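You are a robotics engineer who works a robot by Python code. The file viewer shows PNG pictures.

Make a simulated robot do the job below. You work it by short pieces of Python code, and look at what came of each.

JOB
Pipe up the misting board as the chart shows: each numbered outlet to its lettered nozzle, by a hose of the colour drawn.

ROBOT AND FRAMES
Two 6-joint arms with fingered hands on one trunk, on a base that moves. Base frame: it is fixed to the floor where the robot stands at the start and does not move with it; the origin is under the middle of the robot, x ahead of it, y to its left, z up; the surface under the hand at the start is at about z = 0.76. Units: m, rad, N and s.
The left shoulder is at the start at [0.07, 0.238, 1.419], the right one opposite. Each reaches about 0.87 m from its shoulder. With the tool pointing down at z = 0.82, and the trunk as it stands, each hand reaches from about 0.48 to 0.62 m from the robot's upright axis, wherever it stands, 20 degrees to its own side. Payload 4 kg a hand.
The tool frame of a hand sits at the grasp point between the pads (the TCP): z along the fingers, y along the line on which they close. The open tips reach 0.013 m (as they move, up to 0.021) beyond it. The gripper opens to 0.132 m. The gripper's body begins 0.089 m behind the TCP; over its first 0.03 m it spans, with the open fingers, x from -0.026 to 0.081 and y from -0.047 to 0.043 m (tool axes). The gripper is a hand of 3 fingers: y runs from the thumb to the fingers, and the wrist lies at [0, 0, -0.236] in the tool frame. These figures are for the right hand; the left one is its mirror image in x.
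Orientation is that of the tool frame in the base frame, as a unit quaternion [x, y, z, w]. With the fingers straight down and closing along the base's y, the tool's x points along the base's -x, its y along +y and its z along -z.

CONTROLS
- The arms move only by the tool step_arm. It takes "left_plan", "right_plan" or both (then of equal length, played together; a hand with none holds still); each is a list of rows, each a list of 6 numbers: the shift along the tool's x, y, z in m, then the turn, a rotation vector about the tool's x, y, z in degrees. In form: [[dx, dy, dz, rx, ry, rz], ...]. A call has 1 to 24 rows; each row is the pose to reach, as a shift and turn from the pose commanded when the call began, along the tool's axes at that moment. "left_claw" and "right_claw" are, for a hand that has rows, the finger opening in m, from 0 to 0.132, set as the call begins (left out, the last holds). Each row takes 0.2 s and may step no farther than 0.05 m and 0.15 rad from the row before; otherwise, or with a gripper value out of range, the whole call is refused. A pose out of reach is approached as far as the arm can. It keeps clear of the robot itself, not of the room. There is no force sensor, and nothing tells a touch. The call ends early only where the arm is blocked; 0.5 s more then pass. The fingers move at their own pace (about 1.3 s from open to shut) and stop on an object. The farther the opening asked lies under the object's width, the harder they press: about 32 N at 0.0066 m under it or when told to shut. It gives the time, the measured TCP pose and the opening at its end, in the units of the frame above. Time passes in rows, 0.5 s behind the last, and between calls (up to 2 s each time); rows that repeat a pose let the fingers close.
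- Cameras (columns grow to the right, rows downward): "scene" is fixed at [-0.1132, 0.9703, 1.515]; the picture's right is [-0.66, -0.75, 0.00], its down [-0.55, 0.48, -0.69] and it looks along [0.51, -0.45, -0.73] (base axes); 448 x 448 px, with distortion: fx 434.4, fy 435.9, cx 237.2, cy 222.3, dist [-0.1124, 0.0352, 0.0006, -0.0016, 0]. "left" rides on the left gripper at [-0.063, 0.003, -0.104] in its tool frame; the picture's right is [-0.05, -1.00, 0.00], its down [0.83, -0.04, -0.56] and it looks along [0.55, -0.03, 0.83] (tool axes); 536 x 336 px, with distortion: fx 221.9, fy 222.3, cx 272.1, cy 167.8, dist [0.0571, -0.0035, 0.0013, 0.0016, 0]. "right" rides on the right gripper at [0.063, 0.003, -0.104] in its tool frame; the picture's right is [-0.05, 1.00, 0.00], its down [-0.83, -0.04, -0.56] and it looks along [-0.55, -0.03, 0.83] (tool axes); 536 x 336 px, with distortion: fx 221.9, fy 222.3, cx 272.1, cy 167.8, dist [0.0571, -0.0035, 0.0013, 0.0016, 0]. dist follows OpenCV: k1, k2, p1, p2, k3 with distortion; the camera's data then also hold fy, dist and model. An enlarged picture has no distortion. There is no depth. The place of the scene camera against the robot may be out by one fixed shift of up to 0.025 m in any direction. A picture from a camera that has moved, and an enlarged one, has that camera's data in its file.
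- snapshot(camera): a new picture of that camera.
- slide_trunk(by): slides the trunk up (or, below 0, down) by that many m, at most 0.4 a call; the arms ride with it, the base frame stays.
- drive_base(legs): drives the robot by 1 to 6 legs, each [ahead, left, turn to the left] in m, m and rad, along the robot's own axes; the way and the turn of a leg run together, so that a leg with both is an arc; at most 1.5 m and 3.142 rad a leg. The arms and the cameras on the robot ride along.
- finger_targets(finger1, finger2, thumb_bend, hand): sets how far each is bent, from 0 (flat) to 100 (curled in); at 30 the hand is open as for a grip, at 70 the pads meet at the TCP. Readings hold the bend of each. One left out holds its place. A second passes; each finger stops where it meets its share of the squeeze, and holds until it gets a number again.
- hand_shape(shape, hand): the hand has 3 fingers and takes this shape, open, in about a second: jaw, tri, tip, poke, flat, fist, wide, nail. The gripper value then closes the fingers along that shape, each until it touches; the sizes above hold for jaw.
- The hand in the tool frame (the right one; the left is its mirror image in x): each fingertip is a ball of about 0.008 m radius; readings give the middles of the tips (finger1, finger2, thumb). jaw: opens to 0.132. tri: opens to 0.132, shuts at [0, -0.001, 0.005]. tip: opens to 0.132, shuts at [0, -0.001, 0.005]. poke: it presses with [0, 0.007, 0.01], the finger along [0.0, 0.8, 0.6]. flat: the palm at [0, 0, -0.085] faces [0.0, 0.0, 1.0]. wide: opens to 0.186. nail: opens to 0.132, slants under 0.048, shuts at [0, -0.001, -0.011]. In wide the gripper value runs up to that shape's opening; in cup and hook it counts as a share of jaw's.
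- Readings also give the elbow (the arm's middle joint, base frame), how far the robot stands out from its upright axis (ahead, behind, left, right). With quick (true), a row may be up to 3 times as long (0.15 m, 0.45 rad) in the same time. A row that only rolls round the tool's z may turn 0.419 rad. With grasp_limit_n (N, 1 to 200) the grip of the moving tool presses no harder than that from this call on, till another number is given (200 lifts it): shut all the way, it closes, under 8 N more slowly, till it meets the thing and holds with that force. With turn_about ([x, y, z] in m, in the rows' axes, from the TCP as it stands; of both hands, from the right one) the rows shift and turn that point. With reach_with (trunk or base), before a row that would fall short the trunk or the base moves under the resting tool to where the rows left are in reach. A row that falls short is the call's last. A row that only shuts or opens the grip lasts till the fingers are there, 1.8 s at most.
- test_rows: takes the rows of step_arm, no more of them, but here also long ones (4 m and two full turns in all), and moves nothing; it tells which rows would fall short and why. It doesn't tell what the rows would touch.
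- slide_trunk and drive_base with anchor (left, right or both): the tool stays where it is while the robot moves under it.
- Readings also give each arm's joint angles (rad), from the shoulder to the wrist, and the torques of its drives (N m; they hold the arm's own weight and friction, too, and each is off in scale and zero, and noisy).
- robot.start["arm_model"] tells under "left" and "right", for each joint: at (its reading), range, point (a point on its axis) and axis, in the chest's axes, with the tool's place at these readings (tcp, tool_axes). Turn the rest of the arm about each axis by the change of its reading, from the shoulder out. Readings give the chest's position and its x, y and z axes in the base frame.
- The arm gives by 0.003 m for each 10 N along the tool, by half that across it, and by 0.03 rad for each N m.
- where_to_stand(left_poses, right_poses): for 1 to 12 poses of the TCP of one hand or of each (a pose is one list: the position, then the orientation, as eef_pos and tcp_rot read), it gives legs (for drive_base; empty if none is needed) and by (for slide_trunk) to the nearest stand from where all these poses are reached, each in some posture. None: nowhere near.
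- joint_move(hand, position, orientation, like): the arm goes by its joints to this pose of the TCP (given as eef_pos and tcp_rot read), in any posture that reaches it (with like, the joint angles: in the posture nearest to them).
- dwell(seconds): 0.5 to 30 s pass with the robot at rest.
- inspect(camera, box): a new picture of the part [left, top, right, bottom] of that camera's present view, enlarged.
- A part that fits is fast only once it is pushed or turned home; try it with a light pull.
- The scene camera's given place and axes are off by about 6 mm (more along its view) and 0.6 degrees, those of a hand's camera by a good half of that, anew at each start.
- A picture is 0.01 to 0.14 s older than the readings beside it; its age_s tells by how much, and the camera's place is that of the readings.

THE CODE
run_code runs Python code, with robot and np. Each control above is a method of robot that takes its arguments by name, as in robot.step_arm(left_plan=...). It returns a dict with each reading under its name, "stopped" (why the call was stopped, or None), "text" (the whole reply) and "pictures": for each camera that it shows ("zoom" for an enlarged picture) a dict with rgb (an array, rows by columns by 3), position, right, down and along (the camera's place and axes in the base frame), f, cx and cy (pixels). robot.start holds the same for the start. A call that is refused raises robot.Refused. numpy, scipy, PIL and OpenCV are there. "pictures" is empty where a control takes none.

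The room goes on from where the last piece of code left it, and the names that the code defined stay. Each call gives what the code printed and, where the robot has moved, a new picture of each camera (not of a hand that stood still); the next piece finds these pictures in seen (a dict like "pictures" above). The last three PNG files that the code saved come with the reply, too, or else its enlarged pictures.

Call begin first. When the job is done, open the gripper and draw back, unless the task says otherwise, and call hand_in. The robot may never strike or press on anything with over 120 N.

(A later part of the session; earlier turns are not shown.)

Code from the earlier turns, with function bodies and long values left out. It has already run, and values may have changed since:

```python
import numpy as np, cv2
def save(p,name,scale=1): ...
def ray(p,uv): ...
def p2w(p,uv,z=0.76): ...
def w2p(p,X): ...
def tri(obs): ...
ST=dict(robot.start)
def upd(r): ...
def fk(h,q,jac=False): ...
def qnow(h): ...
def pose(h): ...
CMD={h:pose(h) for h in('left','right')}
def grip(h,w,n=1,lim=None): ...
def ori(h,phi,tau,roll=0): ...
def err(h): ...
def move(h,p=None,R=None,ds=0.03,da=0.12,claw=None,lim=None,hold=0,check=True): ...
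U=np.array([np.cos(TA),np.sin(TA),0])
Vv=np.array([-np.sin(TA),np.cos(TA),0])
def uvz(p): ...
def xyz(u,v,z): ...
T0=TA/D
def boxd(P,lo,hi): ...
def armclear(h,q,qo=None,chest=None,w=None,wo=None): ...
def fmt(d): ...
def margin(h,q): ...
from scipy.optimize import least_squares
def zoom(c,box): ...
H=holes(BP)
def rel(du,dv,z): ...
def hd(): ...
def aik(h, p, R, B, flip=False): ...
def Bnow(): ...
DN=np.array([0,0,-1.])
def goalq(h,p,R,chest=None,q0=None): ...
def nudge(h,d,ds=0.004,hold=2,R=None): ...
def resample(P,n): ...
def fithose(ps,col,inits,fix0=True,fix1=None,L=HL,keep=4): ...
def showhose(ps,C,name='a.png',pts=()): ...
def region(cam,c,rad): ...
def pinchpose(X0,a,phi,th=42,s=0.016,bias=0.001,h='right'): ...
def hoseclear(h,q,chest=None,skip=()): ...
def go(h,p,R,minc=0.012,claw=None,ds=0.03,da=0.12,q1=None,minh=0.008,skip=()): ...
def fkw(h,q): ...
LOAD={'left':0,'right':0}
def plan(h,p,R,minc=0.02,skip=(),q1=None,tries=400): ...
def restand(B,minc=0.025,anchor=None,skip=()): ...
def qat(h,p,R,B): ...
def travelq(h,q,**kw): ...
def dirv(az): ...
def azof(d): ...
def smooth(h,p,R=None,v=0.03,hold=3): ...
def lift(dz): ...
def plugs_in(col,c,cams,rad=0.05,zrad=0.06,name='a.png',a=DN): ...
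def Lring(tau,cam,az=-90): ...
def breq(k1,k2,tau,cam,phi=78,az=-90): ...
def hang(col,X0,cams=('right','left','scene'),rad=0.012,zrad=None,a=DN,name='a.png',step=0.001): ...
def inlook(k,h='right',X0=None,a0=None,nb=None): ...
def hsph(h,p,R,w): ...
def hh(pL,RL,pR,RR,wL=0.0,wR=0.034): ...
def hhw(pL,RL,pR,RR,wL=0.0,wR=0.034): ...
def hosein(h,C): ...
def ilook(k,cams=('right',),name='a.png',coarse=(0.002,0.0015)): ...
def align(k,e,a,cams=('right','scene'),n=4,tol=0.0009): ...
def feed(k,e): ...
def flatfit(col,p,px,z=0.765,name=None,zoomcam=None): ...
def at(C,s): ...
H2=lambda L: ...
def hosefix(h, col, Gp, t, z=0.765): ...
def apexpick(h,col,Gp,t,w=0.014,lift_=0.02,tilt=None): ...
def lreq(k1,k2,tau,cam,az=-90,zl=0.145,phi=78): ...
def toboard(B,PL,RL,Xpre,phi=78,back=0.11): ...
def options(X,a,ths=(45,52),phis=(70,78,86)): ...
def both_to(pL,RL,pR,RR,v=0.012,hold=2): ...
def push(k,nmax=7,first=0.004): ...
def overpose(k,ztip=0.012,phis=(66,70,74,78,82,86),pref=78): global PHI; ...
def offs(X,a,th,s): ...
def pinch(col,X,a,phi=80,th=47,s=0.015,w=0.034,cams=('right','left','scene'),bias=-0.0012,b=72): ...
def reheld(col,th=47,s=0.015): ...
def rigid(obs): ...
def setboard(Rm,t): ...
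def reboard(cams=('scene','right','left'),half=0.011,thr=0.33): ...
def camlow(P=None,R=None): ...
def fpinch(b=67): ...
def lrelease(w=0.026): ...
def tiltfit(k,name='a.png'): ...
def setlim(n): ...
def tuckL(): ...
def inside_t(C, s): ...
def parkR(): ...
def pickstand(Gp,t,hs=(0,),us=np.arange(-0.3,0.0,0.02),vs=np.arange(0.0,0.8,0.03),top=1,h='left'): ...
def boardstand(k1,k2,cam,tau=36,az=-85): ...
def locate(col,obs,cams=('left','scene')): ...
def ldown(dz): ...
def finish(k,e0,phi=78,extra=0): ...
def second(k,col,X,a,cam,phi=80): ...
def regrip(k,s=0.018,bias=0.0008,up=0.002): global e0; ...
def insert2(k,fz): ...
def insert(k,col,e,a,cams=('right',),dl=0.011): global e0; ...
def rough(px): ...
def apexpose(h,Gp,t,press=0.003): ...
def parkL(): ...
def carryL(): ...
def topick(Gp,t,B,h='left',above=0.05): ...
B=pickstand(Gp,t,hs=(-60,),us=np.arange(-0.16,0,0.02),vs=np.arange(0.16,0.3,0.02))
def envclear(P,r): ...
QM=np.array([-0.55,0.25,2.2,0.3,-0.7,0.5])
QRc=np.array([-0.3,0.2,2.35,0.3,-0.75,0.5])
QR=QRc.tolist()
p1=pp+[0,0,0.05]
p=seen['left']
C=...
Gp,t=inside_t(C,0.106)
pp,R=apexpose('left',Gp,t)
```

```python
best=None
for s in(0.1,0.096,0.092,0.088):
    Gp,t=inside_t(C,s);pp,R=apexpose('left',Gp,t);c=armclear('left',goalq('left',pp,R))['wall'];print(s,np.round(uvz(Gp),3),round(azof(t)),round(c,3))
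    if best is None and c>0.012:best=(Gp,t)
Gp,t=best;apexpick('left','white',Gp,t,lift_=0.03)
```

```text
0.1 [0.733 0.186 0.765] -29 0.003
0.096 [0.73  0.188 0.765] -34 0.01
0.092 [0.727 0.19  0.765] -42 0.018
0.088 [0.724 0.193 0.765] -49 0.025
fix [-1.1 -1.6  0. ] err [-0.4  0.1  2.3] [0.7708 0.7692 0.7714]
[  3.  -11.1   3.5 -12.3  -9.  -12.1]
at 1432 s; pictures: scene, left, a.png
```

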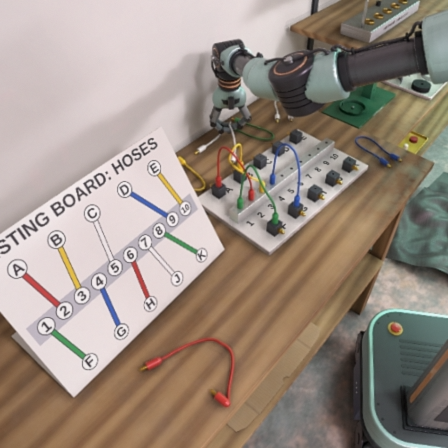

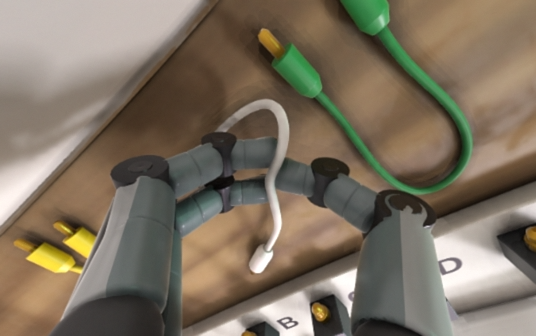

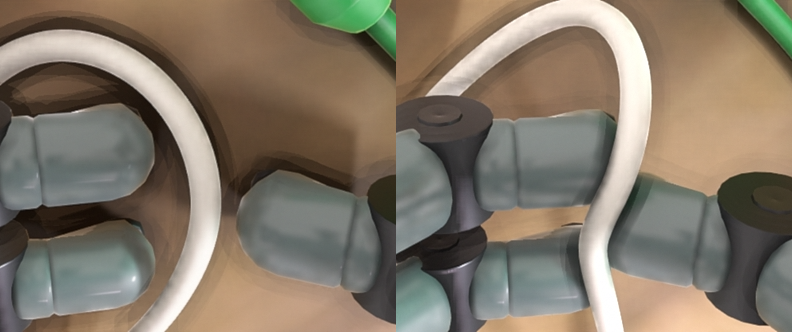

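```python
P,R=CMD['left'];smooth('left',P+xyz(-0.015,0.03,0.04),v=0.012,hold=0)
lift(0.06);lift(0.06);lift(0.05);LOAD['left']=0.18;upd(robot.dwell(seconds=1))
save(region('scene',pose('left')[0]-[0,0,0.08],0.12),'a.png');print(uvz(pose('left')[0]))
```

```text
[0.713  0.2191 0.9942]
at 1440 s; pictures: scene, right, left, a.png
```

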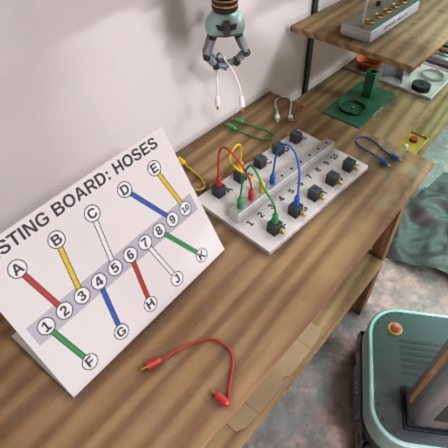

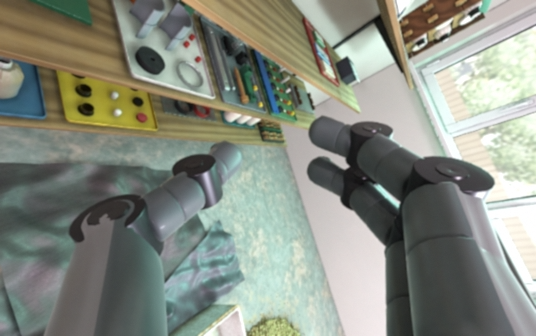

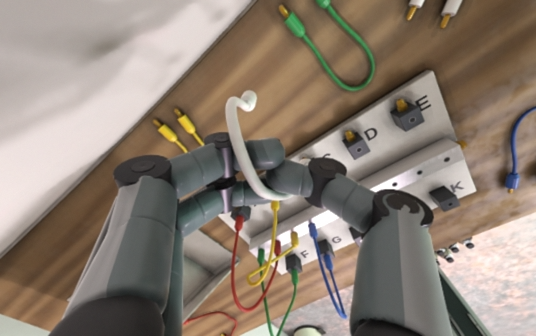

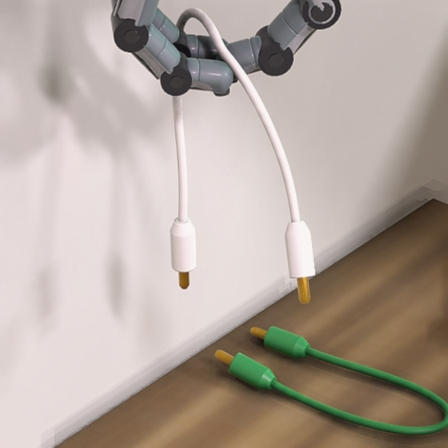

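```python
def toboard(B,PL,RL,Xpre,phi=78,back=0.11):
    B=np.array(B,float)
    if Bnow()[3]<1.47:restand(np.r_[Bnow()[:3],1.48],minc=-0.02)
    if abs(Bnow()[2]-B[2])>20:carryL();restand(np.r_[B[:3],1.48]);B[:3]=Bnow()[:3]
    qL=qat('left',PL,RL,B);pR,RR=pinchpose(Xpre,DN,T0+phi,45);qR=qat('right',pR-back*dirv(phi),RR,B)
    travelq('left',qL,ds=0.04,da=0.13);travelq('right',qR,ds=0.045,da=0.14)
    restand(B,minc=0.0);move('left',PL,RL,hold=4)
    print(uvz(pose('left')[0]),uvz(pose('right')[0]))
PITCH=0;Bb=boardstand('C','5',1,tau=32);m=uvz((H['5']+H['C'])/2)
toboard(Bb,xyz(m[0],m[1]-0.025,1.0),Lring(32,1,-85),xyz(m[0]-0.01,m[1]-0.025,0.86))
```

```text
[(array([-0.12,  0.19, 10.  ,  1.19]), 0.19, {'wall': 0.184, 'chart': 0.125, 'shelf': 0.163, 'hose': 0.013, 'arm': 0.1})]
trunk [-0.0958, 0.1476, 1.4805] None
Traceback (most recent call last):
  File "code247", line 2, in carryL
    q=aik('left',rel(0.47,0.42,ST['chest position'][2]-0.2),ori('left',hd()+10,35),Bnow())[0][0];q[5]=np.clip(qnow('left')[5],-2.2,2.2);travelq('left',q,ds=0.045,da=0.14)
                                                                                                                                        ~~~~~~~^^^^^^^^^^^^^^^^^^^^^^^^^^^
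  File "code90", line 6, in travelq
    def travelq(h,q,**kw): return travel(h,*fkw(h,q),q1=np.array(q,float),**kw)
                                  ~~~~~~^^^^^^^^^^^^^^^^^^^^^^^^^^^^^^^^^^^^^^^
  File "code89", line 42, in travel
    path[-1]=(np.array(p,float),R);return run(h,path)
                                          ~~~^^^^^^^^
  File "code23", line 11, in run
    if t: raise RuntimeError('test: '+t[:300])
          ^^^^^^^^^^^^^^^^^^^^^^^^^^^^^^^^^^^^
RuntimeError: test: row 1, 2, 3, 4, 5, 6, 7, 8, 9, 10, 11 (row 1: the arm can't take that pose from this posture; short by 0.033 m and 0.087 rad; the last pose is in reach with the trunk moved by -0.05 m; with reach_with the robot looks for a place from which the rows are in reach)
at 1442 s; pictures: scene, right, left
```

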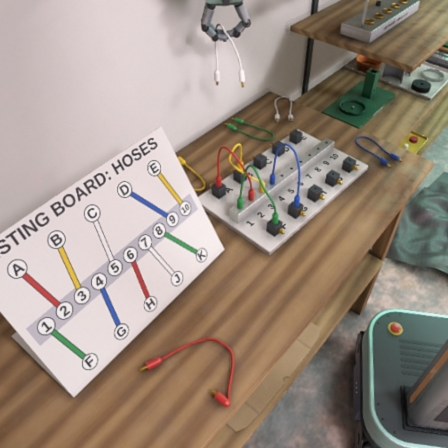

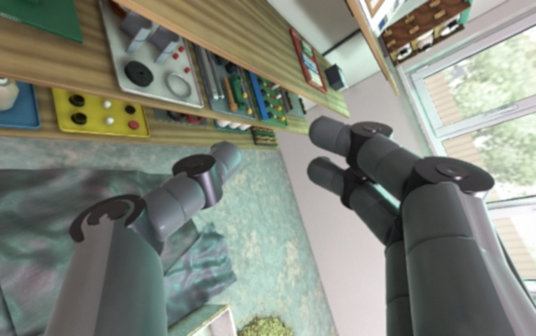

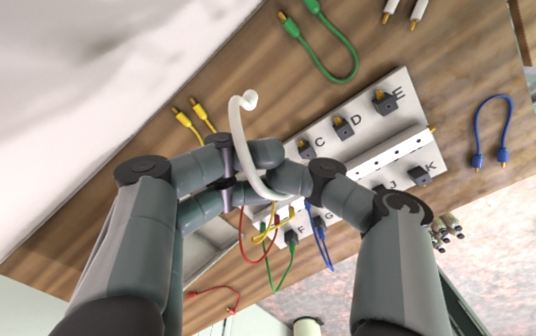

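```python
q,mm=aik('left',rel(0.47,0.42,ST['chest position'][2]-0.2),ori('left',hd()+10,35),Bnow());print(qnow('left'),q,mm)
q=q[0];q[5]=qnow('left')[5];print([np.round(x,2) for x in plan('left',*fkw('left',q),q1=q)])
for dz,tau in((-0.26,35),(-0.24,45),(-0.2,55)):print(aik('left',rel(0.5,0.45,ST['chest position'][2]+dz),ori('left',hd()+10,tau),Bnow()))
```

```text
[-0.49   1.497  1.176  1.721 -1.021  1.424] [[-0.0251  1.5708  2.3178  1.0415 -1.2007  2.5951]] [-9.]
[array([-0.49,  1.5 ,  1.18,  1.72, -1.02,  1.42]), array([-0.03,  1.57,  2.32,  1.04, -1.2 ,  1.42])]
(array([[-0.2213,  1.5708,  2.1433,  0.9531, -0.976 ,  2.5254]]), array([-9.]))
(array([[-0.2689,  1.5708,  2.2436,  0.6665, -0.933 ,  2.7568]]), array([-9.]))
(array([[-0.2638,  1.5708,  2.3343,  0.4321, -0.9615,  2.9318]]), array([-9.]))
at 1442 s; pictures: none, as the robot has not moved
```

```python
QC=np.array([0.45,0.75,1.5,0.7,-1.55,0.]);p_,R_=fk('left',QC)[:2];print(np.round(p_,3),np.round(R_[:,2],2),margin('left',QC))
def carryL():
    q=QC.copy();q[5]=np.clip(qnow('left')[5],-2.2,2.2);travelq('left',q,ds=0.04,da=0.13)
toboard(Bb,xyz(m[0],m[1]-0.025,1.0),Lring(32,1,-85),xyz(m[0]-0.01,m[1]-0.025,0.86))
```

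```text
[ 0.59   0.501 -0.309] [ 0.41  0.05 -0.91] 0.45713000000000004
Traceback (most recent call last):
  File "code255", line 3, in carryL
    q=QC.copy();q[5]=np.clip(qnow('left')[5],-2.2,2.2);travelq('left',q,ds=0.04,da=0.13)
                                                       ~~~~~~~^^^^^^^^^^^^^^^^^^^^^^^^^^
  File "code90", line 6, in travelq
    def travelq(h,q,**kw): return travel(h,*fkw(h,q),q1=np.array(q,float),**kw)
                                  ~~~~~~^^^^^^^^^^^^^^^^^^^^^^^^^^^^^^^^^^^^^^^
  File "code89", line 42, in travel
    path[-1]=(np.array(p,float),R);return run(h,path)
                                          ~~~^^^^^^^^
  File "code23", line 11, in run
    if t: raise RuntimeError('test: '+t[:300])
          ^^^^^^^^^^^^^^^^^^^^^^^^^^^^^^^^^^^^
RuntimeError: test: row 1 (row 1: the arm can't take that pose from this posture; short by 0.006 m and 0.017 rad; another posture of the arm reaches the last pose; with reach_with the robot looks for a place from which the rows are in reach)
at 1443 s; pictures: scene
```

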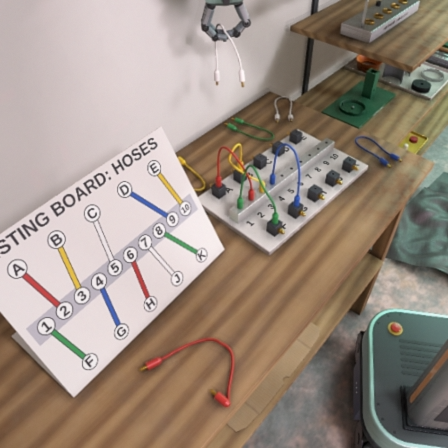

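```python
P,R=CMD['left'];p1=P+0.05*dirv(Bnow()[2])+xyz(-0.02,0,-0.02);print(uvz(p1),aik('left',p1,R,Bnow()))
move('left',p1,ds=0.012,check=False)
toboard(Bb,xyz(m[0],m[1]-0.025,1.0),Lring(32,1,-85),xyz(m[0]-0.01,m[1]-0.025,0.86))
```

```text
[0.7177 0.1766 1.046 ] (array([[ 0.0387,  1.1353,  1.0657,  1.1772, -1.3317,  1.4144]]), array([0.3147]))
Traceback (most recent call last):
  File "code256", line 3, in <module>
    toboard(Bb,xyz(m[0],m[1]-0.025,1.0),Lring(32,1,-85),xyz(m[0]-0.01,m[1]-0.025,0.86))
    ~~~~~~~^^^^^^^^^^^^^^^^^^^^^^^^^^^^^^^^^^^^^^^^^^^^^^^^^^^^^^^^^^^^^^^^^^^^^^^^^^^^
  File "code253", line 4, in toboard
    if abs(Bnow()[2]-B[2])>20:carryL();restand(np.r_[B[:3],1.48]);B[:3]=Bnow()[:3]
                                       ~~~~~~~^^^^^^^^^^^^^^^^^^^
  File "code89", line 53, in restand
    if d and min(d.values())<minc: raise RuntimeError(f'restand clearance {fmt({k:v for k,v in d.items() if v<0.06})}')
                                   ^^^^^^^^^^^^^^^^^^^^^^^^^^^^^^^^^^^^^^^^^^^^^^^^^^^^^^^^^^^^^^^^^^^^^^^^^^^^^^^^^^^^
RuntimeError: restand clearance {'leftload': -0.0, 'rightshelf': 0.05}
at 1447 s; pictures: scene, left
```

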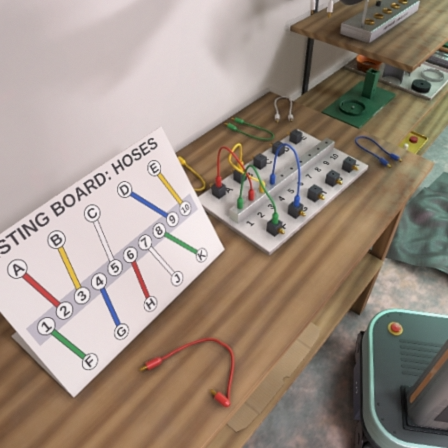

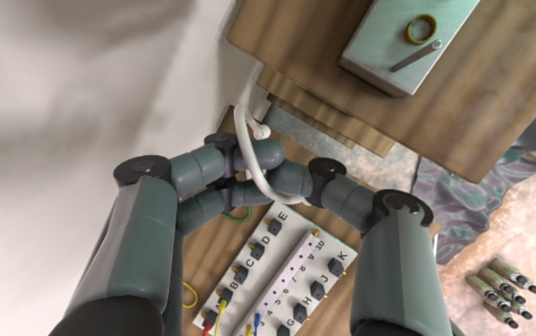

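```python
QC=np.array([0.62,0.72,1.55,0.7,-1.7,0.]);print(np.round(fk('left',QC)[0],3))
def turnto(B):
    B0=Bnow()
    if abs(B0[2]-B[2])>30:restand(np.array([-0.19,max(0.2,(B0[1]+B[1])/2),(B0[2]+B[2])/2,B0[3]]),minc=0.02)
    restand(np.r_[B[:3],B0[3]],minc=0.02);assert abs(Bnow()[2]-B[2])<2
def toboard(B,PL,RL,Xpre,phi=78,back=0.11):
    B=np.array(B,float)
    if Bnow()[3]<1.47:restand(np.r_[Bnow()[:3],1.48],minc=-0.02)
    if abs(Bnow()[2]-B[2])>20:carryL();turnto(B);B[:3]=Bnow()[:3]
    qL=qat('left',PL,RL,B);pR,RR=pinchpose(Xpre,DN,T0+phi,45);qR=qat('right',pR-back*dirv(phi),RR,B)
    travelq('left',qL,ds=0.04,da=0.13);travelq('right',qR,ds=0.045,da=0.14)
    restand(B,minc=0.0);move('left',PL,RL,hold=4)
    print(uvz(pose('left')[0]),uvz(pose('right')[0]))
toboard(Bb,xyz(m[0],m[1]-0.025,1.0),Lring(32,1,-85),xyz(m[0]-0.01,m[1]-0.025,0.86))
```

```text
[ 0.611  0.475 -0.225]
Traceback (most recent call last):
  File "code255", line 3, in carryL
    q=QC.copy();q[5]=np.clip(qnow('left')[5],-2.2,2.2);travelq('left',q,ds=0.04,da=0.13)
                                                       ~~~~~~~^^^^^^^^^^^^^^^^^^^^^^^^^^
  File "code90", line 6, in travelq
    def travelq(h,q,**kw): return travel(h,*fkw(h,q),q1=np.array(q,float),**kw)
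                                  ~~~~~~^^^^^^^^^^^^^^^^^^^^^^^^^^^^^^^^^^^^^^^
  File "code89", line 34, in travel
    qs=plan(h,p,R,minc,skip,q1);path=[]
  File "code89", line 17, in plan
    if c1<0.003: raise RuntimeError(f'goal clearance {fmt(allclear(h,q1,Q,P2,r2))}')
                 ^^^^^^^^^^^^^^^^^^^^^^^^^^^^^^^^^^^^^^^^^^^^^^^^^^^^^^^^^^^^^^^^^^^
RuntimeError: goal clearance {'table': 0.468, 'board': 0.425, 'wall': 0.119, 'shelf': 0.004, 'chart': 0.393, 'other': 0.496, 'hose': 0.312, 'load': -0.003}
at 1447 s; pictures: none, as the robot has not moved
```

```python
restand(np.array([-0.17,0.22,-35,1.48]),minc=0.015);carryL();restand(np.r_[Bb[:3],1.48],minc=0.02)
toboard(Bb,xyz(m[0],m[1]-0.025,1.0),Lring(32,1,-85),xyz(m[0]-0.01,m[1]-0.025,0.86))
```

```text
base [ -0.1687   0.2168 -34.9425] None
base [-0.1193  0.1912 10.2638] None
trunk [-0.1407, 0.1707, 1.1896] None
[0.5296 0.236  0.9993] [0.499  0.1331 0.88  ]
at 1472 s; pictures: scene, right, left
```

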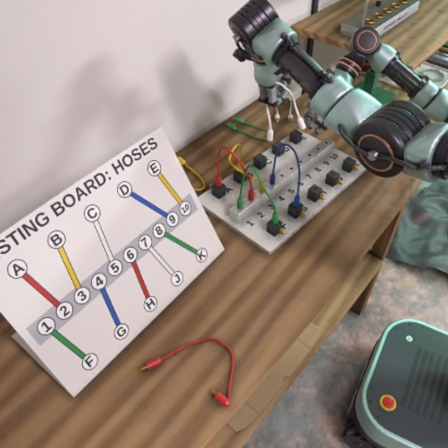

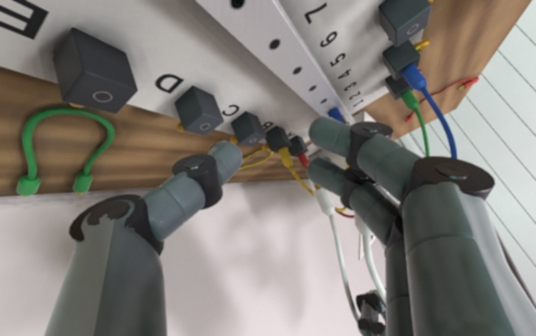

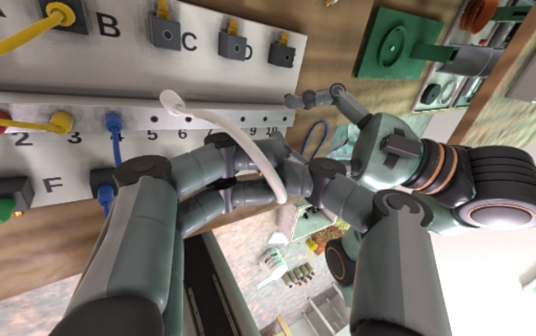

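```python
X,a=locate('white',[('left',(172,101)),('scene',(270,134))]);options(X,a,(47,55),(78,86))
o,v=ray(seen['scene'],(303,124));print('other',[np.round(uvz(p2w(seen['scene'],(303,124),z)),3) for z in(0.89,0.905,0.92)]);save(region('scene',xyz(0.51,0.24,0.94),0.1),'a.png')
```

```text
plug [0.5348 0.2691 0.8922] [-0.003  0.015 -1.   ] 0.77 ([(32, 33), (46, 57)], [[1.9, 0.8]])
rel L [ 0.005  0.033 -0.107]
47 {78: (-0.009, 0.39), 86: (-0.011, 0.35)}
55 {78: (0.001, 0.49), 86: (-0.002, 0.42)}
other [array([0.503, 0.158, 0.89 ]), array([0.491, 0.177, 0.905]), array([0.48 , 0.197, 0.92 ])]
at 1472 s; pictures: a.png
```

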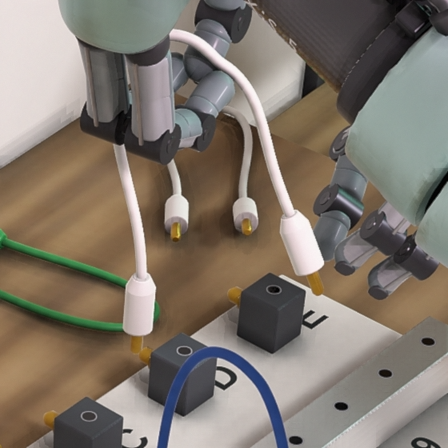

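```python
def laydown(u,v0,v1,azcam,B):
    B=np.array(B,float);R=ori('left',T0+azcam,0);p0=xyz(u,v0,0.93)
    if Bnow()[3]<1.47:restand(np.r_[Bnow()[:3],1.48],minc=-0.02)
    parkR()
    if abs(Bnow()[2]-B[2])>20:carryL();turnto(B)
    q=qat('left',p0,R,B);restand(np.r_[B[:3],1.48],minc=0.02);travelq('left',q,ds=0.04,da=0.13);LOAD['left']=0;restand(B,minc=0.01);move('left',p0,R,hold=3)
    for f_,z_ in((0.03,0.89),(0.2,0.86),(0.5,0.825),(0.8,0.795),(1,0.778)):move('left',xyz(u,v0+(v1-v0)*f_,z_),ds=0.012)
    nudge('left',[0,0,0.008],hold=0);grip('left',0.06,n=4);nudge('left',[0,0,0.07],ds=0.015,hold=2);grip('left',0.014,n=1)
laydown(0.30,0.53,0.43,-45,[-0.24,0.18,0,1.33])
save(region('scene',xyz(0.3,0.48,0.77),0.12),'a.png')
```

```text
trunk [-0.1391, 0.1691, 1.4789] None
base [-0.2391  0.1784  0.0079] None
trunk [-0.2598, 0.1427, 1.333] None
at 1506 s; pictures: scene, right, left, a.png
```

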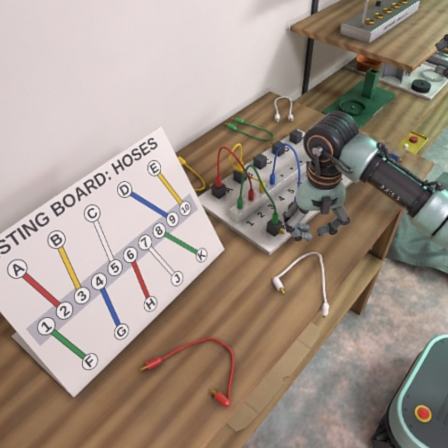

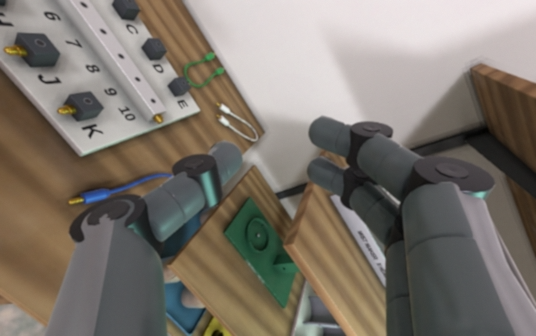

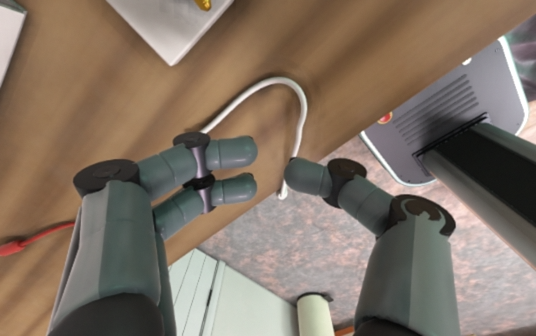

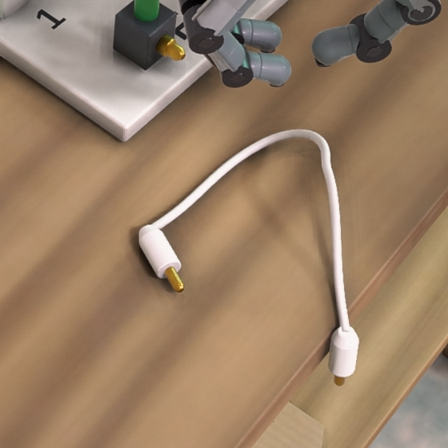

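```python
import inspect as _insp, types
names=[k for k,v in list(globals().items()) if isinstance(v,types.FunctionType)]
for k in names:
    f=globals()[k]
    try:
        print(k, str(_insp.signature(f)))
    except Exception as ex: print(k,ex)
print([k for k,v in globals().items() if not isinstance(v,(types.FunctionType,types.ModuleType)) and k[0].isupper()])
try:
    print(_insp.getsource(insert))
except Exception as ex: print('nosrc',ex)
from PIL import Image
p=robot.snapshot(camera='scene')['pictures']['scene']
Image.fromarray(p['rgb']).resize((896,896),Image.LANCZOS).save('s.png')
p=robot.snapshot(camera='left')['pictures']['left']
Image.fromarray(p['rgb']).resize((1072,672),Image.LANCZOS).save('l.png')
```

```text
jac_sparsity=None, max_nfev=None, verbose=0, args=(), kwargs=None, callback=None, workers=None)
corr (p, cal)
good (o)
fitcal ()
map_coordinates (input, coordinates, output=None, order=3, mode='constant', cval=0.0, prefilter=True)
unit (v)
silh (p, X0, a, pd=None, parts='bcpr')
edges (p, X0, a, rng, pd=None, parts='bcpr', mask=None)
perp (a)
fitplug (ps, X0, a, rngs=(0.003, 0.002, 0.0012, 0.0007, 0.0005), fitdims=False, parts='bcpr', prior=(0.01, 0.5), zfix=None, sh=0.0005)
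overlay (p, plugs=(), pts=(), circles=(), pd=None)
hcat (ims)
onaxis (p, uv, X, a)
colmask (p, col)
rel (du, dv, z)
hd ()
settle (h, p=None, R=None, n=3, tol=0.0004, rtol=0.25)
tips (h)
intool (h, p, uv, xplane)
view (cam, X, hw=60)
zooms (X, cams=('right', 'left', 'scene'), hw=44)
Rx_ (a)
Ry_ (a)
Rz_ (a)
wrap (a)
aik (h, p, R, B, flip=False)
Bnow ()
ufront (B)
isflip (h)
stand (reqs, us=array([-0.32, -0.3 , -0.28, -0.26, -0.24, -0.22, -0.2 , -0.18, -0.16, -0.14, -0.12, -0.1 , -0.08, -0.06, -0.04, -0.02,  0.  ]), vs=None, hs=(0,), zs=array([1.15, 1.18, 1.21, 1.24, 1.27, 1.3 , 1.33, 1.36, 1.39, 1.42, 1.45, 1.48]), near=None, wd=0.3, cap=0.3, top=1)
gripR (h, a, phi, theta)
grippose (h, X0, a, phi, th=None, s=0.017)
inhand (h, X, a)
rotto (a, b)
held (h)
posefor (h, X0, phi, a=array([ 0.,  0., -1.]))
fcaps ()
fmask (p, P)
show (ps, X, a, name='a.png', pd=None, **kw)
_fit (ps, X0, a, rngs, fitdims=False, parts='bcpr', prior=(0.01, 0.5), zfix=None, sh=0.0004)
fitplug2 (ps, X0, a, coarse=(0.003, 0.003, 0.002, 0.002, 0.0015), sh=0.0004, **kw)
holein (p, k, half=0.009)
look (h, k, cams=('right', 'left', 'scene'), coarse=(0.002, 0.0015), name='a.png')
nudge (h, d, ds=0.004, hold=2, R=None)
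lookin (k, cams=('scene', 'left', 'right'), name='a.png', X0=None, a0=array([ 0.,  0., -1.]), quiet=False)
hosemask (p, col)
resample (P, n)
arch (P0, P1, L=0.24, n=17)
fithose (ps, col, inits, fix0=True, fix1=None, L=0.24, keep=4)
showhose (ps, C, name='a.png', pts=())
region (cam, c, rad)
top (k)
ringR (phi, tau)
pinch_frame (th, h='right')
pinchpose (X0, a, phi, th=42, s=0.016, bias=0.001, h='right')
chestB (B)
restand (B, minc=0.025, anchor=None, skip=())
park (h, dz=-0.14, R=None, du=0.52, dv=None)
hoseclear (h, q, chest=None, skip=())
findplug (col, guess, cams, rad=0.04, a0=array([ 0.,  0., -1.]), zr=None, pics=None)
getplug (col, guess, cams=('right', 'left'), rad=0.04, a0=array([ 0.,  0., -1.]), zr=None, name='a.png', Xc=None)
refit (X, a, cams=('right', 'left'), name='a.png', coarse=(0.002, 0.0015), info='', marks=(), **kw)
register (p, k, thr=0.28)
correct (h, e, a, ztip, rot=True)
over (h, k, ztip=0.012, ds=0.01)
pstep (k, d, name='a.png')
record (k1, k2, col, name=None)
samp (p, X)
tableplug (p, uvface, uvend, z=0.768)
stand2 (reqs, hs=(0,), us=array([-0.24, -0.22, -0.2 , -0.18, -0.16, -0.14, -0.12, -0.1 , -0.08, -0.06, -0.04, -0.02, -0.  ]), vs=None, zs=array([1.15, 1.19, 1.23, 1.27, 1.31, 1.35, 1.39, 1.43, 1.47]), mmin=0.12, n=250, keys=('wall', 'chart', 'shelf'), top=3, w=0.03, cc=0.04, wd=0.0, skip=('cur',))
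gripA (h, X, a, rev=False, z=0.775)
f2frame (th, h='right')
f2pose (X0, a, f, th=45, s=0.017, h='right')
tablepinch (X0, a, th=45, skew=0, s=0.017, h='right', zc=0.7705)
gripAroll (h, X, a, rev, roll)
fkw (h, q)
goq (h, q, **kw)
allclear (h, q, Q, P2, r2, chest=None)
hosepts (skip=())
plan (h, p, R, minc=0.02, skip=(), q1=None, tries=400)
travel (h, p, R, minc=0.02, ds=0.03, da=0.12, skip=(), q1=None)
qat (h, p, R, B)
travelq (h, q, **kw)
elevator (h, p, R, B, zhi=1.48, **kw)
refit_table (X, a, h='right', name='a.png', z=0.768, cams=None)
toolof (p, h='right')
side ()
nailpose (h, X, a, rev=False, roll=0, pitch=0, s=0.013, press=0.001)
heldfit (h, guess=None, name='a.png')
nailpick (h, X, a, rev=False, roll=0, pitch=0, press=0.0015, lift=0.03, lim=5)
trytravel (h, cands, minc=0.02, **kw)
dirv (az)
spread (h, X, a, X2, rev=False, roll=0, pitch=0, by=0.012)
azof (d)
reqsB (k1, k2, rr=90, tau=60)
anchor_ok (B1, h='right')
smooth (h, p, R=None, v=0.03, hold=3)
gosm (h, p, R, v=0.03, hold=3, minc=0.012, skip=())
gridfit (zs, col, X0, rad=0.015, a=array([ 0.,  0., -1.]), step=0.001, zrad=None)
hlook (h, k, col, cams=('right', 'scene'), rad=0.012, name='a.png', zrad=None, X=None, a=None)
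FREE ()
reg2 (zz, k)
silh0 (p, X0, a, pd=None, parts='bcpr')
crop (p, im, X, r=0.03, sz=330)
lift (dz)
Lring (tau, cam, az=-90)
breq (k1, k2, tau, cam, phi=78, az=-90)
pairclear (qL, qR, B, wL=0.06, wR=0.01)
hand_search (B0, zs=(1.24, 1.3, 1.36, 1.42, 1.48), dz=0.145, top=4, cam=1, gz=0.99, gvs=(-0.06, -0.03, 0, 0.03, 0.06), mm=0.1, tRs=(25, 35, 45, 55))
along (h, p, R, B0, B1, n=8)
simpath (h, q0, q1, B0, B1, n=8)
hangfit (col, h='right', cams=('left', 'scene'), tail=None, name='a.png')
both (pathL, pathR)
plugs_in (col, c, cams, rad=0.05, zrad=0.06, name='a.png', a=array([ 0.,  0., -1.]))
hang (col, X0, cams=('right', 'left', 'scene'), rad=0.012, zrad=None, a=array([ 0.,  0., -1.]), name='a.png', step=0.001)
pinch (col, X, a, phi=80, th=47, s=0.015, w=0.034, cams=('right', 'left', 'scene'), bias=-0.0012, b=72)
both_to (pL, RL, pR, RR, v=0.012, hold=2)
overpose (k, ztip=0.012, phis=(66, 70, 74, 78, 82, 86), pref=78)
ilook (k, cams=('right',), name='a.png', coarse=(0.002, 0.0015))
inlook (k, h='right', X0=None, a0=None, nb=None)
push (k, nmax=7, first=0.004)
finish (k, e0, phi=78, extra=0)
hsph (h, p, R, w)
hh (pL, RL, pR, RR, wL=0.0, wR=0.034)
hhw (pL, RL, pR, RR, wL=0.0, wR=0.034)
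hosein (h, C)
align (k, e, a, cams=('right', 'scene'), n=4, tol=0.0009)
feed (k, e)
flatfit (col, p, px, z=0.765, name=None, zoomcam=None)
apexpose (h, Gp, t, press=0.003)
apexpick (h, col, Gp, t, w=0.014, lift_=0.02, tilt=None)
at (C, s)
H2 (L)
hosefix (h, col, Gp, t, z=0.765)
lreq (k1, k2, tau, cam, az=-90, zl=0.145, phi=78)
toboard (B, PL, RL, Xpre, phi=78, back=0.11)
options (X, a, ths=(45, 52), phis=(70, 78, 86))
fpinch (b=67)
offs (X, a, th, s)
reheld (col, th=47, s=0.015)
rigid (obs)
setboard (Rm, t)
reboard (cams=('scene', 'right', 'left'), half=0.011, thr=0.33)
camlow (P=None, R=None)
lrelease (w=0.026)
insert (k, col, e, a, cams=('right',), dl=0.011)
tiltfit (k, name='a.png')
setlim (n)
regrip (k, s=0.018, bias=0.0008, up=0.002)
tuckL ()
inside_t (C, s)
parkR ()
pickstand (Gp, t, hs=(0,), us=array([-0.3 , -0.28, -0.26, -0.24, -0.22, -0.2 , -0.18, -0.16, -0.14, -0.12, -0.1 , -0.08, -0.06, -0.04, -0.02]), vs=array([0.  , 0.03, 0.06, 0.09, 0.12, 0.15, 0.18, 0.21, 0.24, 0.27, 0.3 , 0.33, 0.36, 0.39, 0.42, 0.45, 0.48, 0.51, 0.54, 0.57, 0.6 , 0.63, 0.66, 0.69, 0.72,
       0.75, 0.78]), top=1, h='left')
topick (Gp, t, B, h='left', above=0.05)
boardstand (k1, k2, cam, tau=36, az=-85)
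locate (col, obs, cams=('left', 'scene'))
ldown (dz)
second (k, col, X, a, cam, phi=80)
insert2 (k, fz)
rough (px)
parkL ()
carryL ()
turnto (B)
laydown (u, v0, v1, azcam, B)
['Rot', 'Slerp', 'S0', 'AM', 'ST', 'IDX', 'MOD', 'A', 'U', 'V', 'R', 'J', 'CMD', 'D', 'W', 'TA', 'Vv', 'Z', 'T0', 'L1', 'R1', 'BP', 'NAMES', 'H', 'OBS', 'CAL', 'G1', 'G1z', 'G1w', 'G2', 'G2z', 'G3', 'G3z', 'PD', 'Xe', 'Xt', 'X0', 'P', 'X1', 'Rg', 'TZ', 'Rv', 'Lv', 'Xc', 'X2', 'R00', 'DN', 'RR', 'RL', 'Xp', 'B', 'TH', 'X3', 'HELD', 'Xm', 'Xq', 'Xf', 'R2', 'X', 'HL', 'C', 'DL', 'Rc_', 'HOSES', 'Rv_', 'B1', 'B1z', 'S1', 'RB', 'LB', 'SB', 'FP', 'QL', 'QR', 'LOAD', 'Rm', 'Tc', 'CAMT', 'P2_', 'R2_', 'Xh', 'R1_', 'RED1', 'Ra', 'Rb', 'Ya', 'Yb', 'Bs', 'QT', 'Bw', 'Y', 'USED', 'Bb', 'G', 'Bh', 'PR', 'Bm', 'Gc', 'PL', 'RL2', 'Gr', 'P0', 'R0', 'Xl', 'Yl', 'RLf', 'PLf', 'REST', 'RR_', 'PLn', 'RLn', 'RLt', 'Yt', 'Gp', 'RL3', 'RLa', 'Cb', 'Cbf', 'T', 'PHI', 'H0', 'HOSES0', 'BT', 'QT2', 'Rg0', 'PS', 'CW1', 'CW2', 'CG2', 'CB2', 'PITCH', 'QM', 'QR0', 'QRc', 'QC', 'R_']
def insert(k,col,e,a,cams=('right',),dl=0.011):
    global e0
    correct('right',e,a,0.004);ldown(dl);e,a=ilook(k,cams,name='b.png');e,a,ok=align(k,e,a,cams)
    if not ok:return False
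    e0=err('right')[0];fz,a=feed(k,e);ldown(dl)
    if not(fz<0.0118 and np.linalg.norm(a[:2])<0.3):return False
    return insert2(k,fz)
at 1506 s; pictures: s.png, l.png
```

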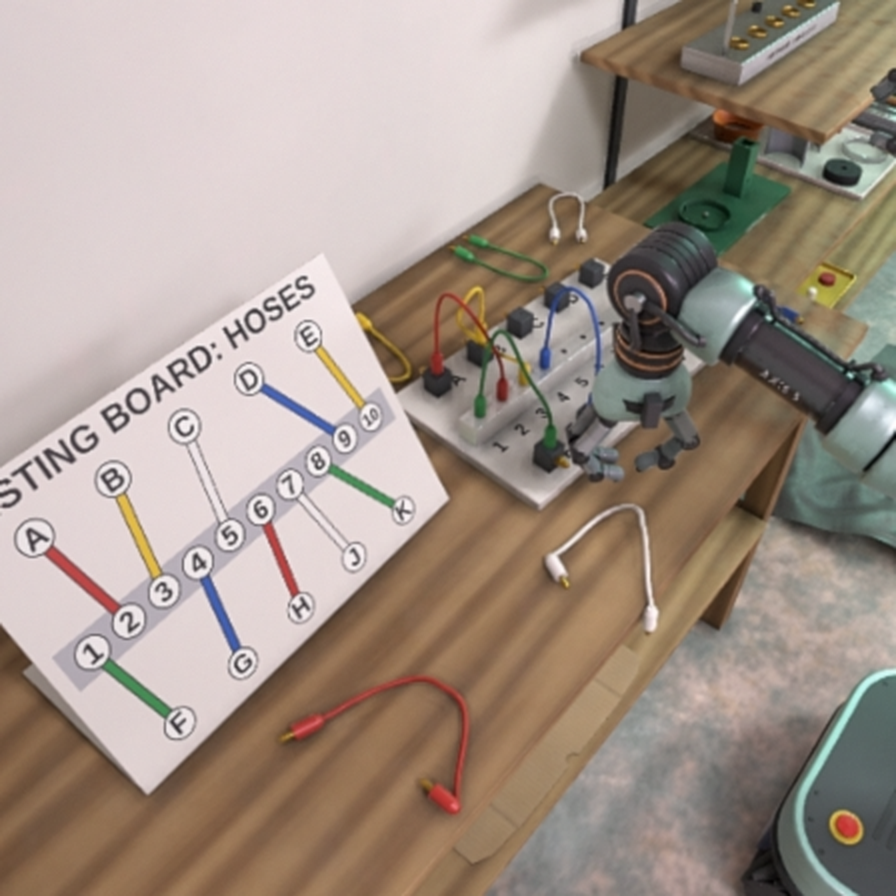

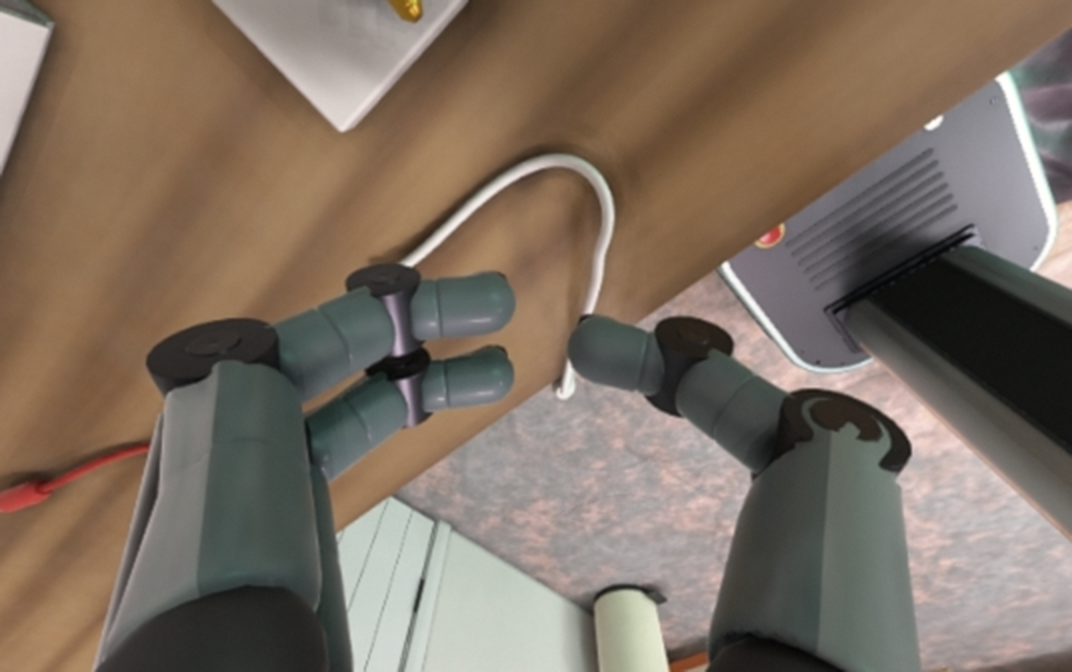

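```python
print({k:np.round(uvz(H[k]),3).tolist() for k in H})
```

```text
{'1': [0.496, 0.424, 0.807], '2': [0.494, 0.386, 0.807], '3': [0.491, 0.349, 0.807], '4': [0.489, 0.311, 0.807], '5': [0.486, 0.273, 0.807], '6': [0.484, 0.235, 0.807], '7': [0.482, 0.197, 0.807], '8': [0.479, 0.159, 0.807], '9': [0.477, 0.121, 0.807], '10': [0.475, 0.083, 0.807], 'A': [0.583, 0.4, 0.807], 'B': [0.578, 0.324, 0.807], 'C': [0.573, 0.248, 0.807], 'D': [0.569, 0.172, 0.807], 'E': [0.564, 0.096, 0.807], 'F': [0.407, 0.411, 0.807], 'G': [0.402, 0.335, 0.807], 'H': [0.397, 0.259, 0.807], 'J': [0.393, 0.183, 0.807], 'K': [0.388, 0.107, 0.807]}
at 1506 s; pictures: none, as the robot has not moved
```

```python
C=rough([(550,560),(575,542),(605,515),(630,507),(643,525),(648,570),(652,608)])
print(np.round([uvz(c) for c in C[::3]],3),np.linalg.norm(np.diff(C,axis=0),axis=1).sum())
c=C.mean(0)
ps=[region('scene',c,0.13),region('left',c,0.1)]
C3,cost=fithose(ps,'white',[resample(C,17)],fix0=False,L=0.24)
print(np.round([uvz(c) for c in C3],3),cost)
showhose(ps,C3,'a.png')
```

```text
[[0.329 0.511 0.765]
 [0.324 0.48  0.765]
 [0.321 0.448 0.765]
 [0.315 0.418 0.765]
 [0.297 0.4   0.765]
 [0.272 0.417 0.765]
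 [0.253 0.442 0.765]
 [0.234 0.467 0.765]
 [0.215 0.492 0.765]] 0.2491697526811249
[[0.324 0.51  0.774]
 [0.326 0.496 0.768]
 [0.327 0.482 0.762]
 [0.327 0.468 0.758]
 [0.327 0.453 0.756]
 [0.326 0.438 0.755]
 [0.323 0.424 0.757]
 [0.317 0.411 0.762]
 [0.307 0.403 0.769]
 [0.294 0.403 0.778]
 [0.283 0.41  0.785]
 [0.274 0.421 0.789]
 [0.266 0.433 0.792]
 [0.259 0.446 0.794]
 [0.25  0.458 0.797]
 [0.241 0.47  0.798]
 [0.232 0.482 0.799]] 18.333797480764435
at 1506 s; pictures: a.png
```

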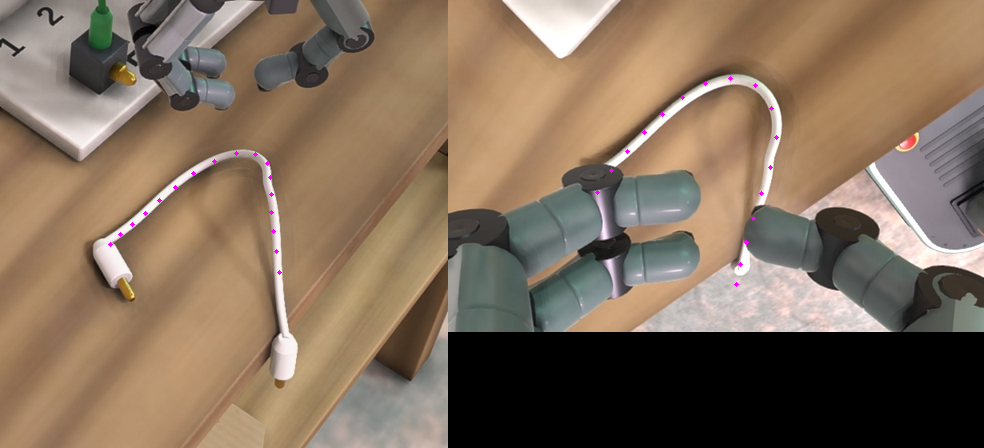

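```python
P,R=CMD['left'];views=[ps[0],ps[1]]
print(uvz(P),azof(-R[:,0]),np.round(uvz(ps[1]['position']),3))
move('left',P+xyz(-0.06,0.02,0.0),R,hold=3,claw=0.1)
views.append(region('left',c,0.11))
move('left',P+xyz(0.01,0.08,0.0),R,hold=3)
views.append(region('left',c,0.11))
C3,cost=fithose(views,'white',[resample(C,17)],fix0=False,L=0.24)
print(np.round([uvz(c) for c in C3],3),cost)
showhose(views[2:],C3,'a.png');showhose(views[:2],C3,'b.png')
```

```text
[0.3   0.43  0.856] -45.000000000000014 [0.349 0.384 0.964]
[[0.329 0.501 0.757]
 [0.328 0.486 0.759]
 [0.327 0.471 0.759]
 [0.327 0.457 0.758]
 [0.326 0.442 0.758]
 [0.324 0.427 0.76 ]
 [0.319 0.413 0.763]
 [0.309 0.404 0.769]
 [0.296 0.402 0.775]
 [0.283 0.409 0.779]
 [0.273 0.42  0.781]
 [0.264 0.432 0.779]
 [0.255 0.444 0.776]
 [0.247 0.456 0.774]
 [0.238 0.468 0.771]
 [0.228 0.479 0.769]
 [0.218 0.489 0.767]] 23.880127777166614
at 1509 s; pictures: scene, left, a.png, b.png
```

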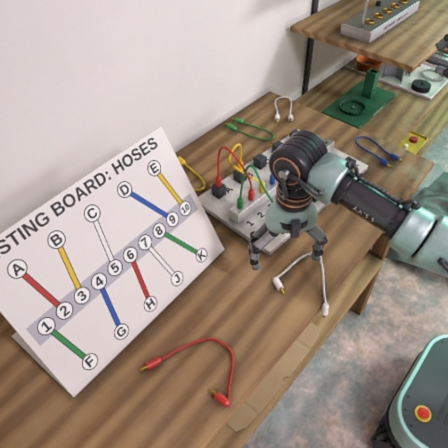

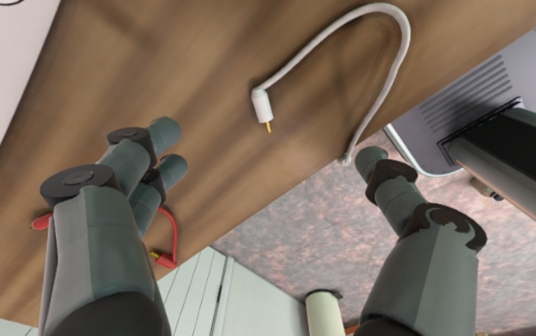

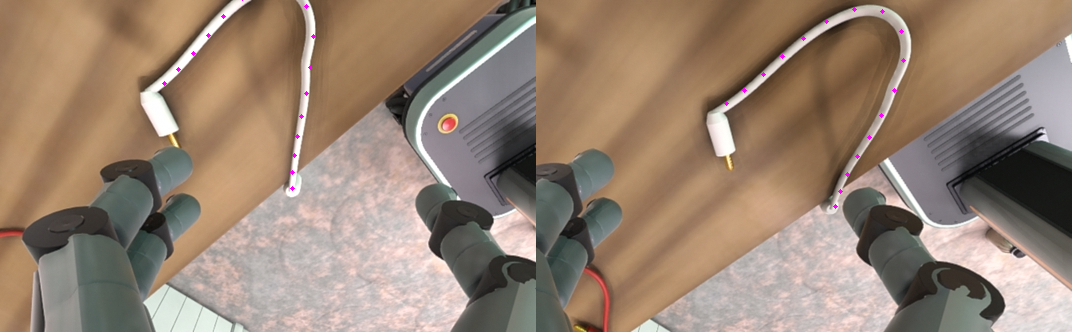

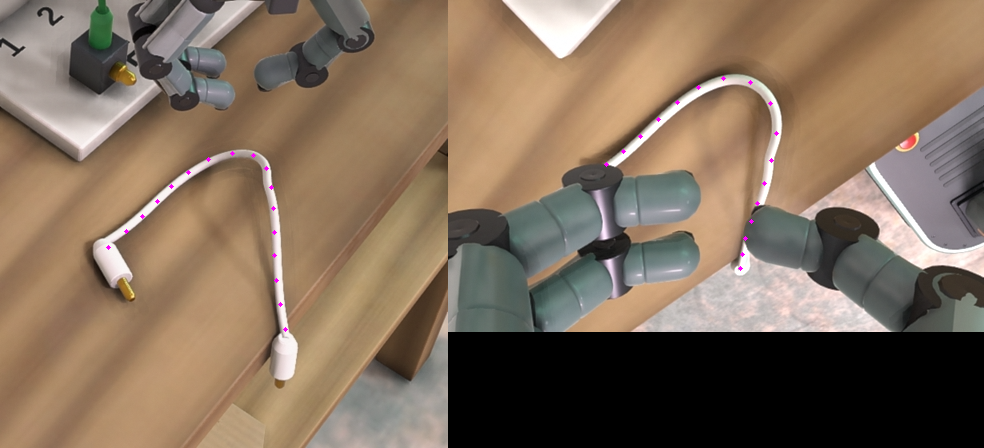

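```python
def wmask(p):
    hsv=cv2.cvtColor(p['rgb'],cv2.COLOR_RGB2HSV);return (hsv[...,2]>140)&(hsv[...,1]<48)
X,r=tri([(views[2],(150,93)),(views[3],(179,113)),(views[0],(102,244))]);print(np.round(uvz(X),4),r)
X,r=tri([(views[2],(150,93)),(views[3],(179,113))]);print(np.round(uvz(X),4),r)
# hand-traced centrelines
tr={0:[(105,246),(135,220),(165,192),(200,167),(235,154),(258,157),(268,170),(273,205),(276,245),(279,290),(285,333)],
1:[(160,165),(195,130),(235,98),(270,81),(290,78),(315,88),(329,112),(328,140),(322,170),(316,200)],
2:[(152,90),(180,64),(210,32),(240,3)],
22:[(305,3),(311,25),(308,65),(303,110),(297,150),(293,178)],
3:[(184,111),(215,84),(250,52),(290,23),(330,11),(357,18),(370,40),(364,80),(347,115),(325,155),(300,198)]}
def fit_traced(items,C0,L=0.24):
    n=len(C0)
    def res(x):
        C=x.reshape(-1,3)/1000;Cf=resample(C,200);o=[]
        for p,px in items:
            uv=w2p(p,Cf);px=np.array(px,float);pxm=p['f']/abs((C.mean(0)-p['position'])@p['along'])
            A_=uv[:-1][None];Dd=(uv[1:]-uv[:-1])[None];w=px[:,None]-A_;t=np.clip((w*Dd).sum(-1)/((Dd**2).sum(-1)+1e-9),0,1)
            o.append(np.linalg.norm(w-t[...,None]*Dd,axis=-1).min(1)/pxm/0.0007)
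        sg=np.diff(C,axis=0);o+=[(np.linalg.norm(sg,axis=1)-L/(n-1))/0.001,np.diff(sg,2,axis=0).ravel()/0.003,(C-C0).ravel()/0.05,np.minimum(C[:,2]-0.763,0)/0.001]
        return np.concatenate(o)
    s=least_squares(res,(C0*1000).ravel(),max_nfev=60,jac=lambda x:np.stack([(res(x+0.1*e)-res(x-0.1*e))/0.2 for e in np.eye(len(x))],1));print(s.cost);return s.x.reshape(-1,3)/1000
items=[(views[0],tr[0]),(views[1],tr[1]),(views[2],tr[2]+tr[22]),(views[3],tr[3])]
C4=fit_traced(items,C3+[0,0,0.01]);print(np.round([uvz(c) for c in C4],3))
showhose(views[2:],C4,'a.png');showhose(views[:2],C4,'b.png')
```

```text
[0.3306 0.5086 0.7669] [9.870007447085478e-05, 0.0007967861606189176, 0.0008796092284824105]
[0.331  0.5094 0.7654] [0.00010552901318614656, 0.00010552901318598668]
36.88546246242219
[[0.33  0.507 0.764]
 [0.328 0.491 0.763]
 [0.328 0.475 0.762]
 [0.327 0.458 0.762]
 [0.326 0.442 0.762]
 [0.323 0.426 0.762]
 [0.317 0.411 0.763]
 [0.307 0.401 0.768]
 [0.294 0.401 0.775]
 [0.283 0.409 0.782]
 [0.274 0.42  0.784]
 [0.264 0.432 0.783]
 [0.254 0.443 0.779]
 [0.246 0.455 0.775]
 [0.237 0.467 0.77 ]
 [0.228 0.478 0.766]
 [0.217 0.489 0.763]]
at 1509 s; pictures: a.png, b.png
```

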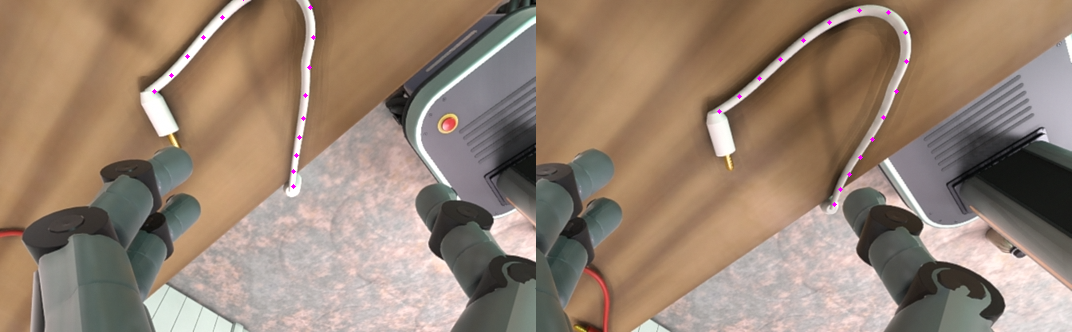

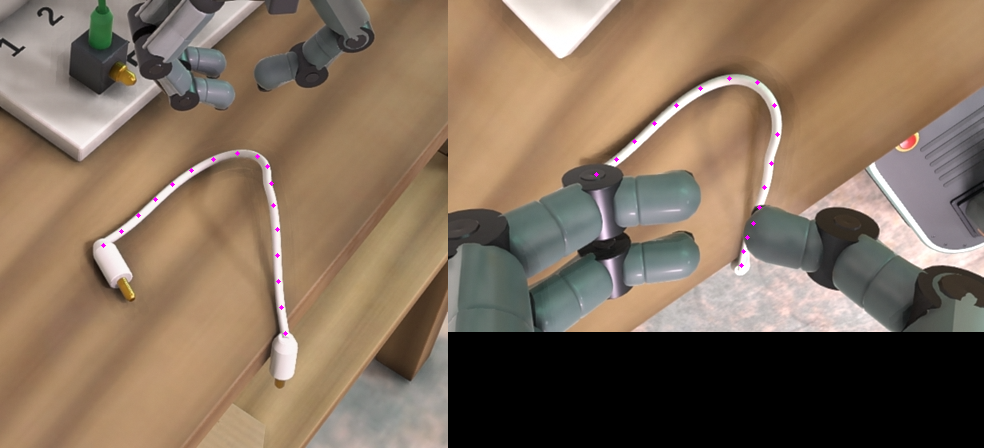

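```python
Gp,t=inside_t(C4,0.107);print(np.round(uvz(Gp),3),azof(t),np.linalg.norm(np.diff(C4,axis=0),axis=1).sum())
pp,R=apexpose('left',Gp,t)
print(aik('left',pp,R,Bnow())[:2],aik('left',pp+[0,0,0.06],R,Bnow())[:2])
print(hoseclear('left',qat('left',pp,R,Bnow())),fmt(armclear('left',qat('left',pp,R,Bnow()))))
grip('left',0.014,n=1,lim=5)
go('left',pp+[0,0,0.06],R,minc=0.002,minh=0.002);move('left',hold=3)
q=region('left',Gp,0.05);showhose([q],C4,'a.png',pts=[Gp])
```

```text
[0.31  0.405 0.766] 37.33824522600475 0.24930557956395832
(array([[ 0.4568, -0.0226,  0.9953, -0.0204, -1.4522,  2.2347]]), array([0.4603])) (array([[ 0.431 , -0.0257,  1.2254, -0.0234, -1.6565,  2.2311]]), array([0.3435]))
0.03542321347123485 {'table': -0.008, 'board': 0.001, 'wall': 0.427, 'shelf': 0.517, 'chart': 0.12, 'other': 0.349}
at 1516 s; pictures: scene, left, a.png
```

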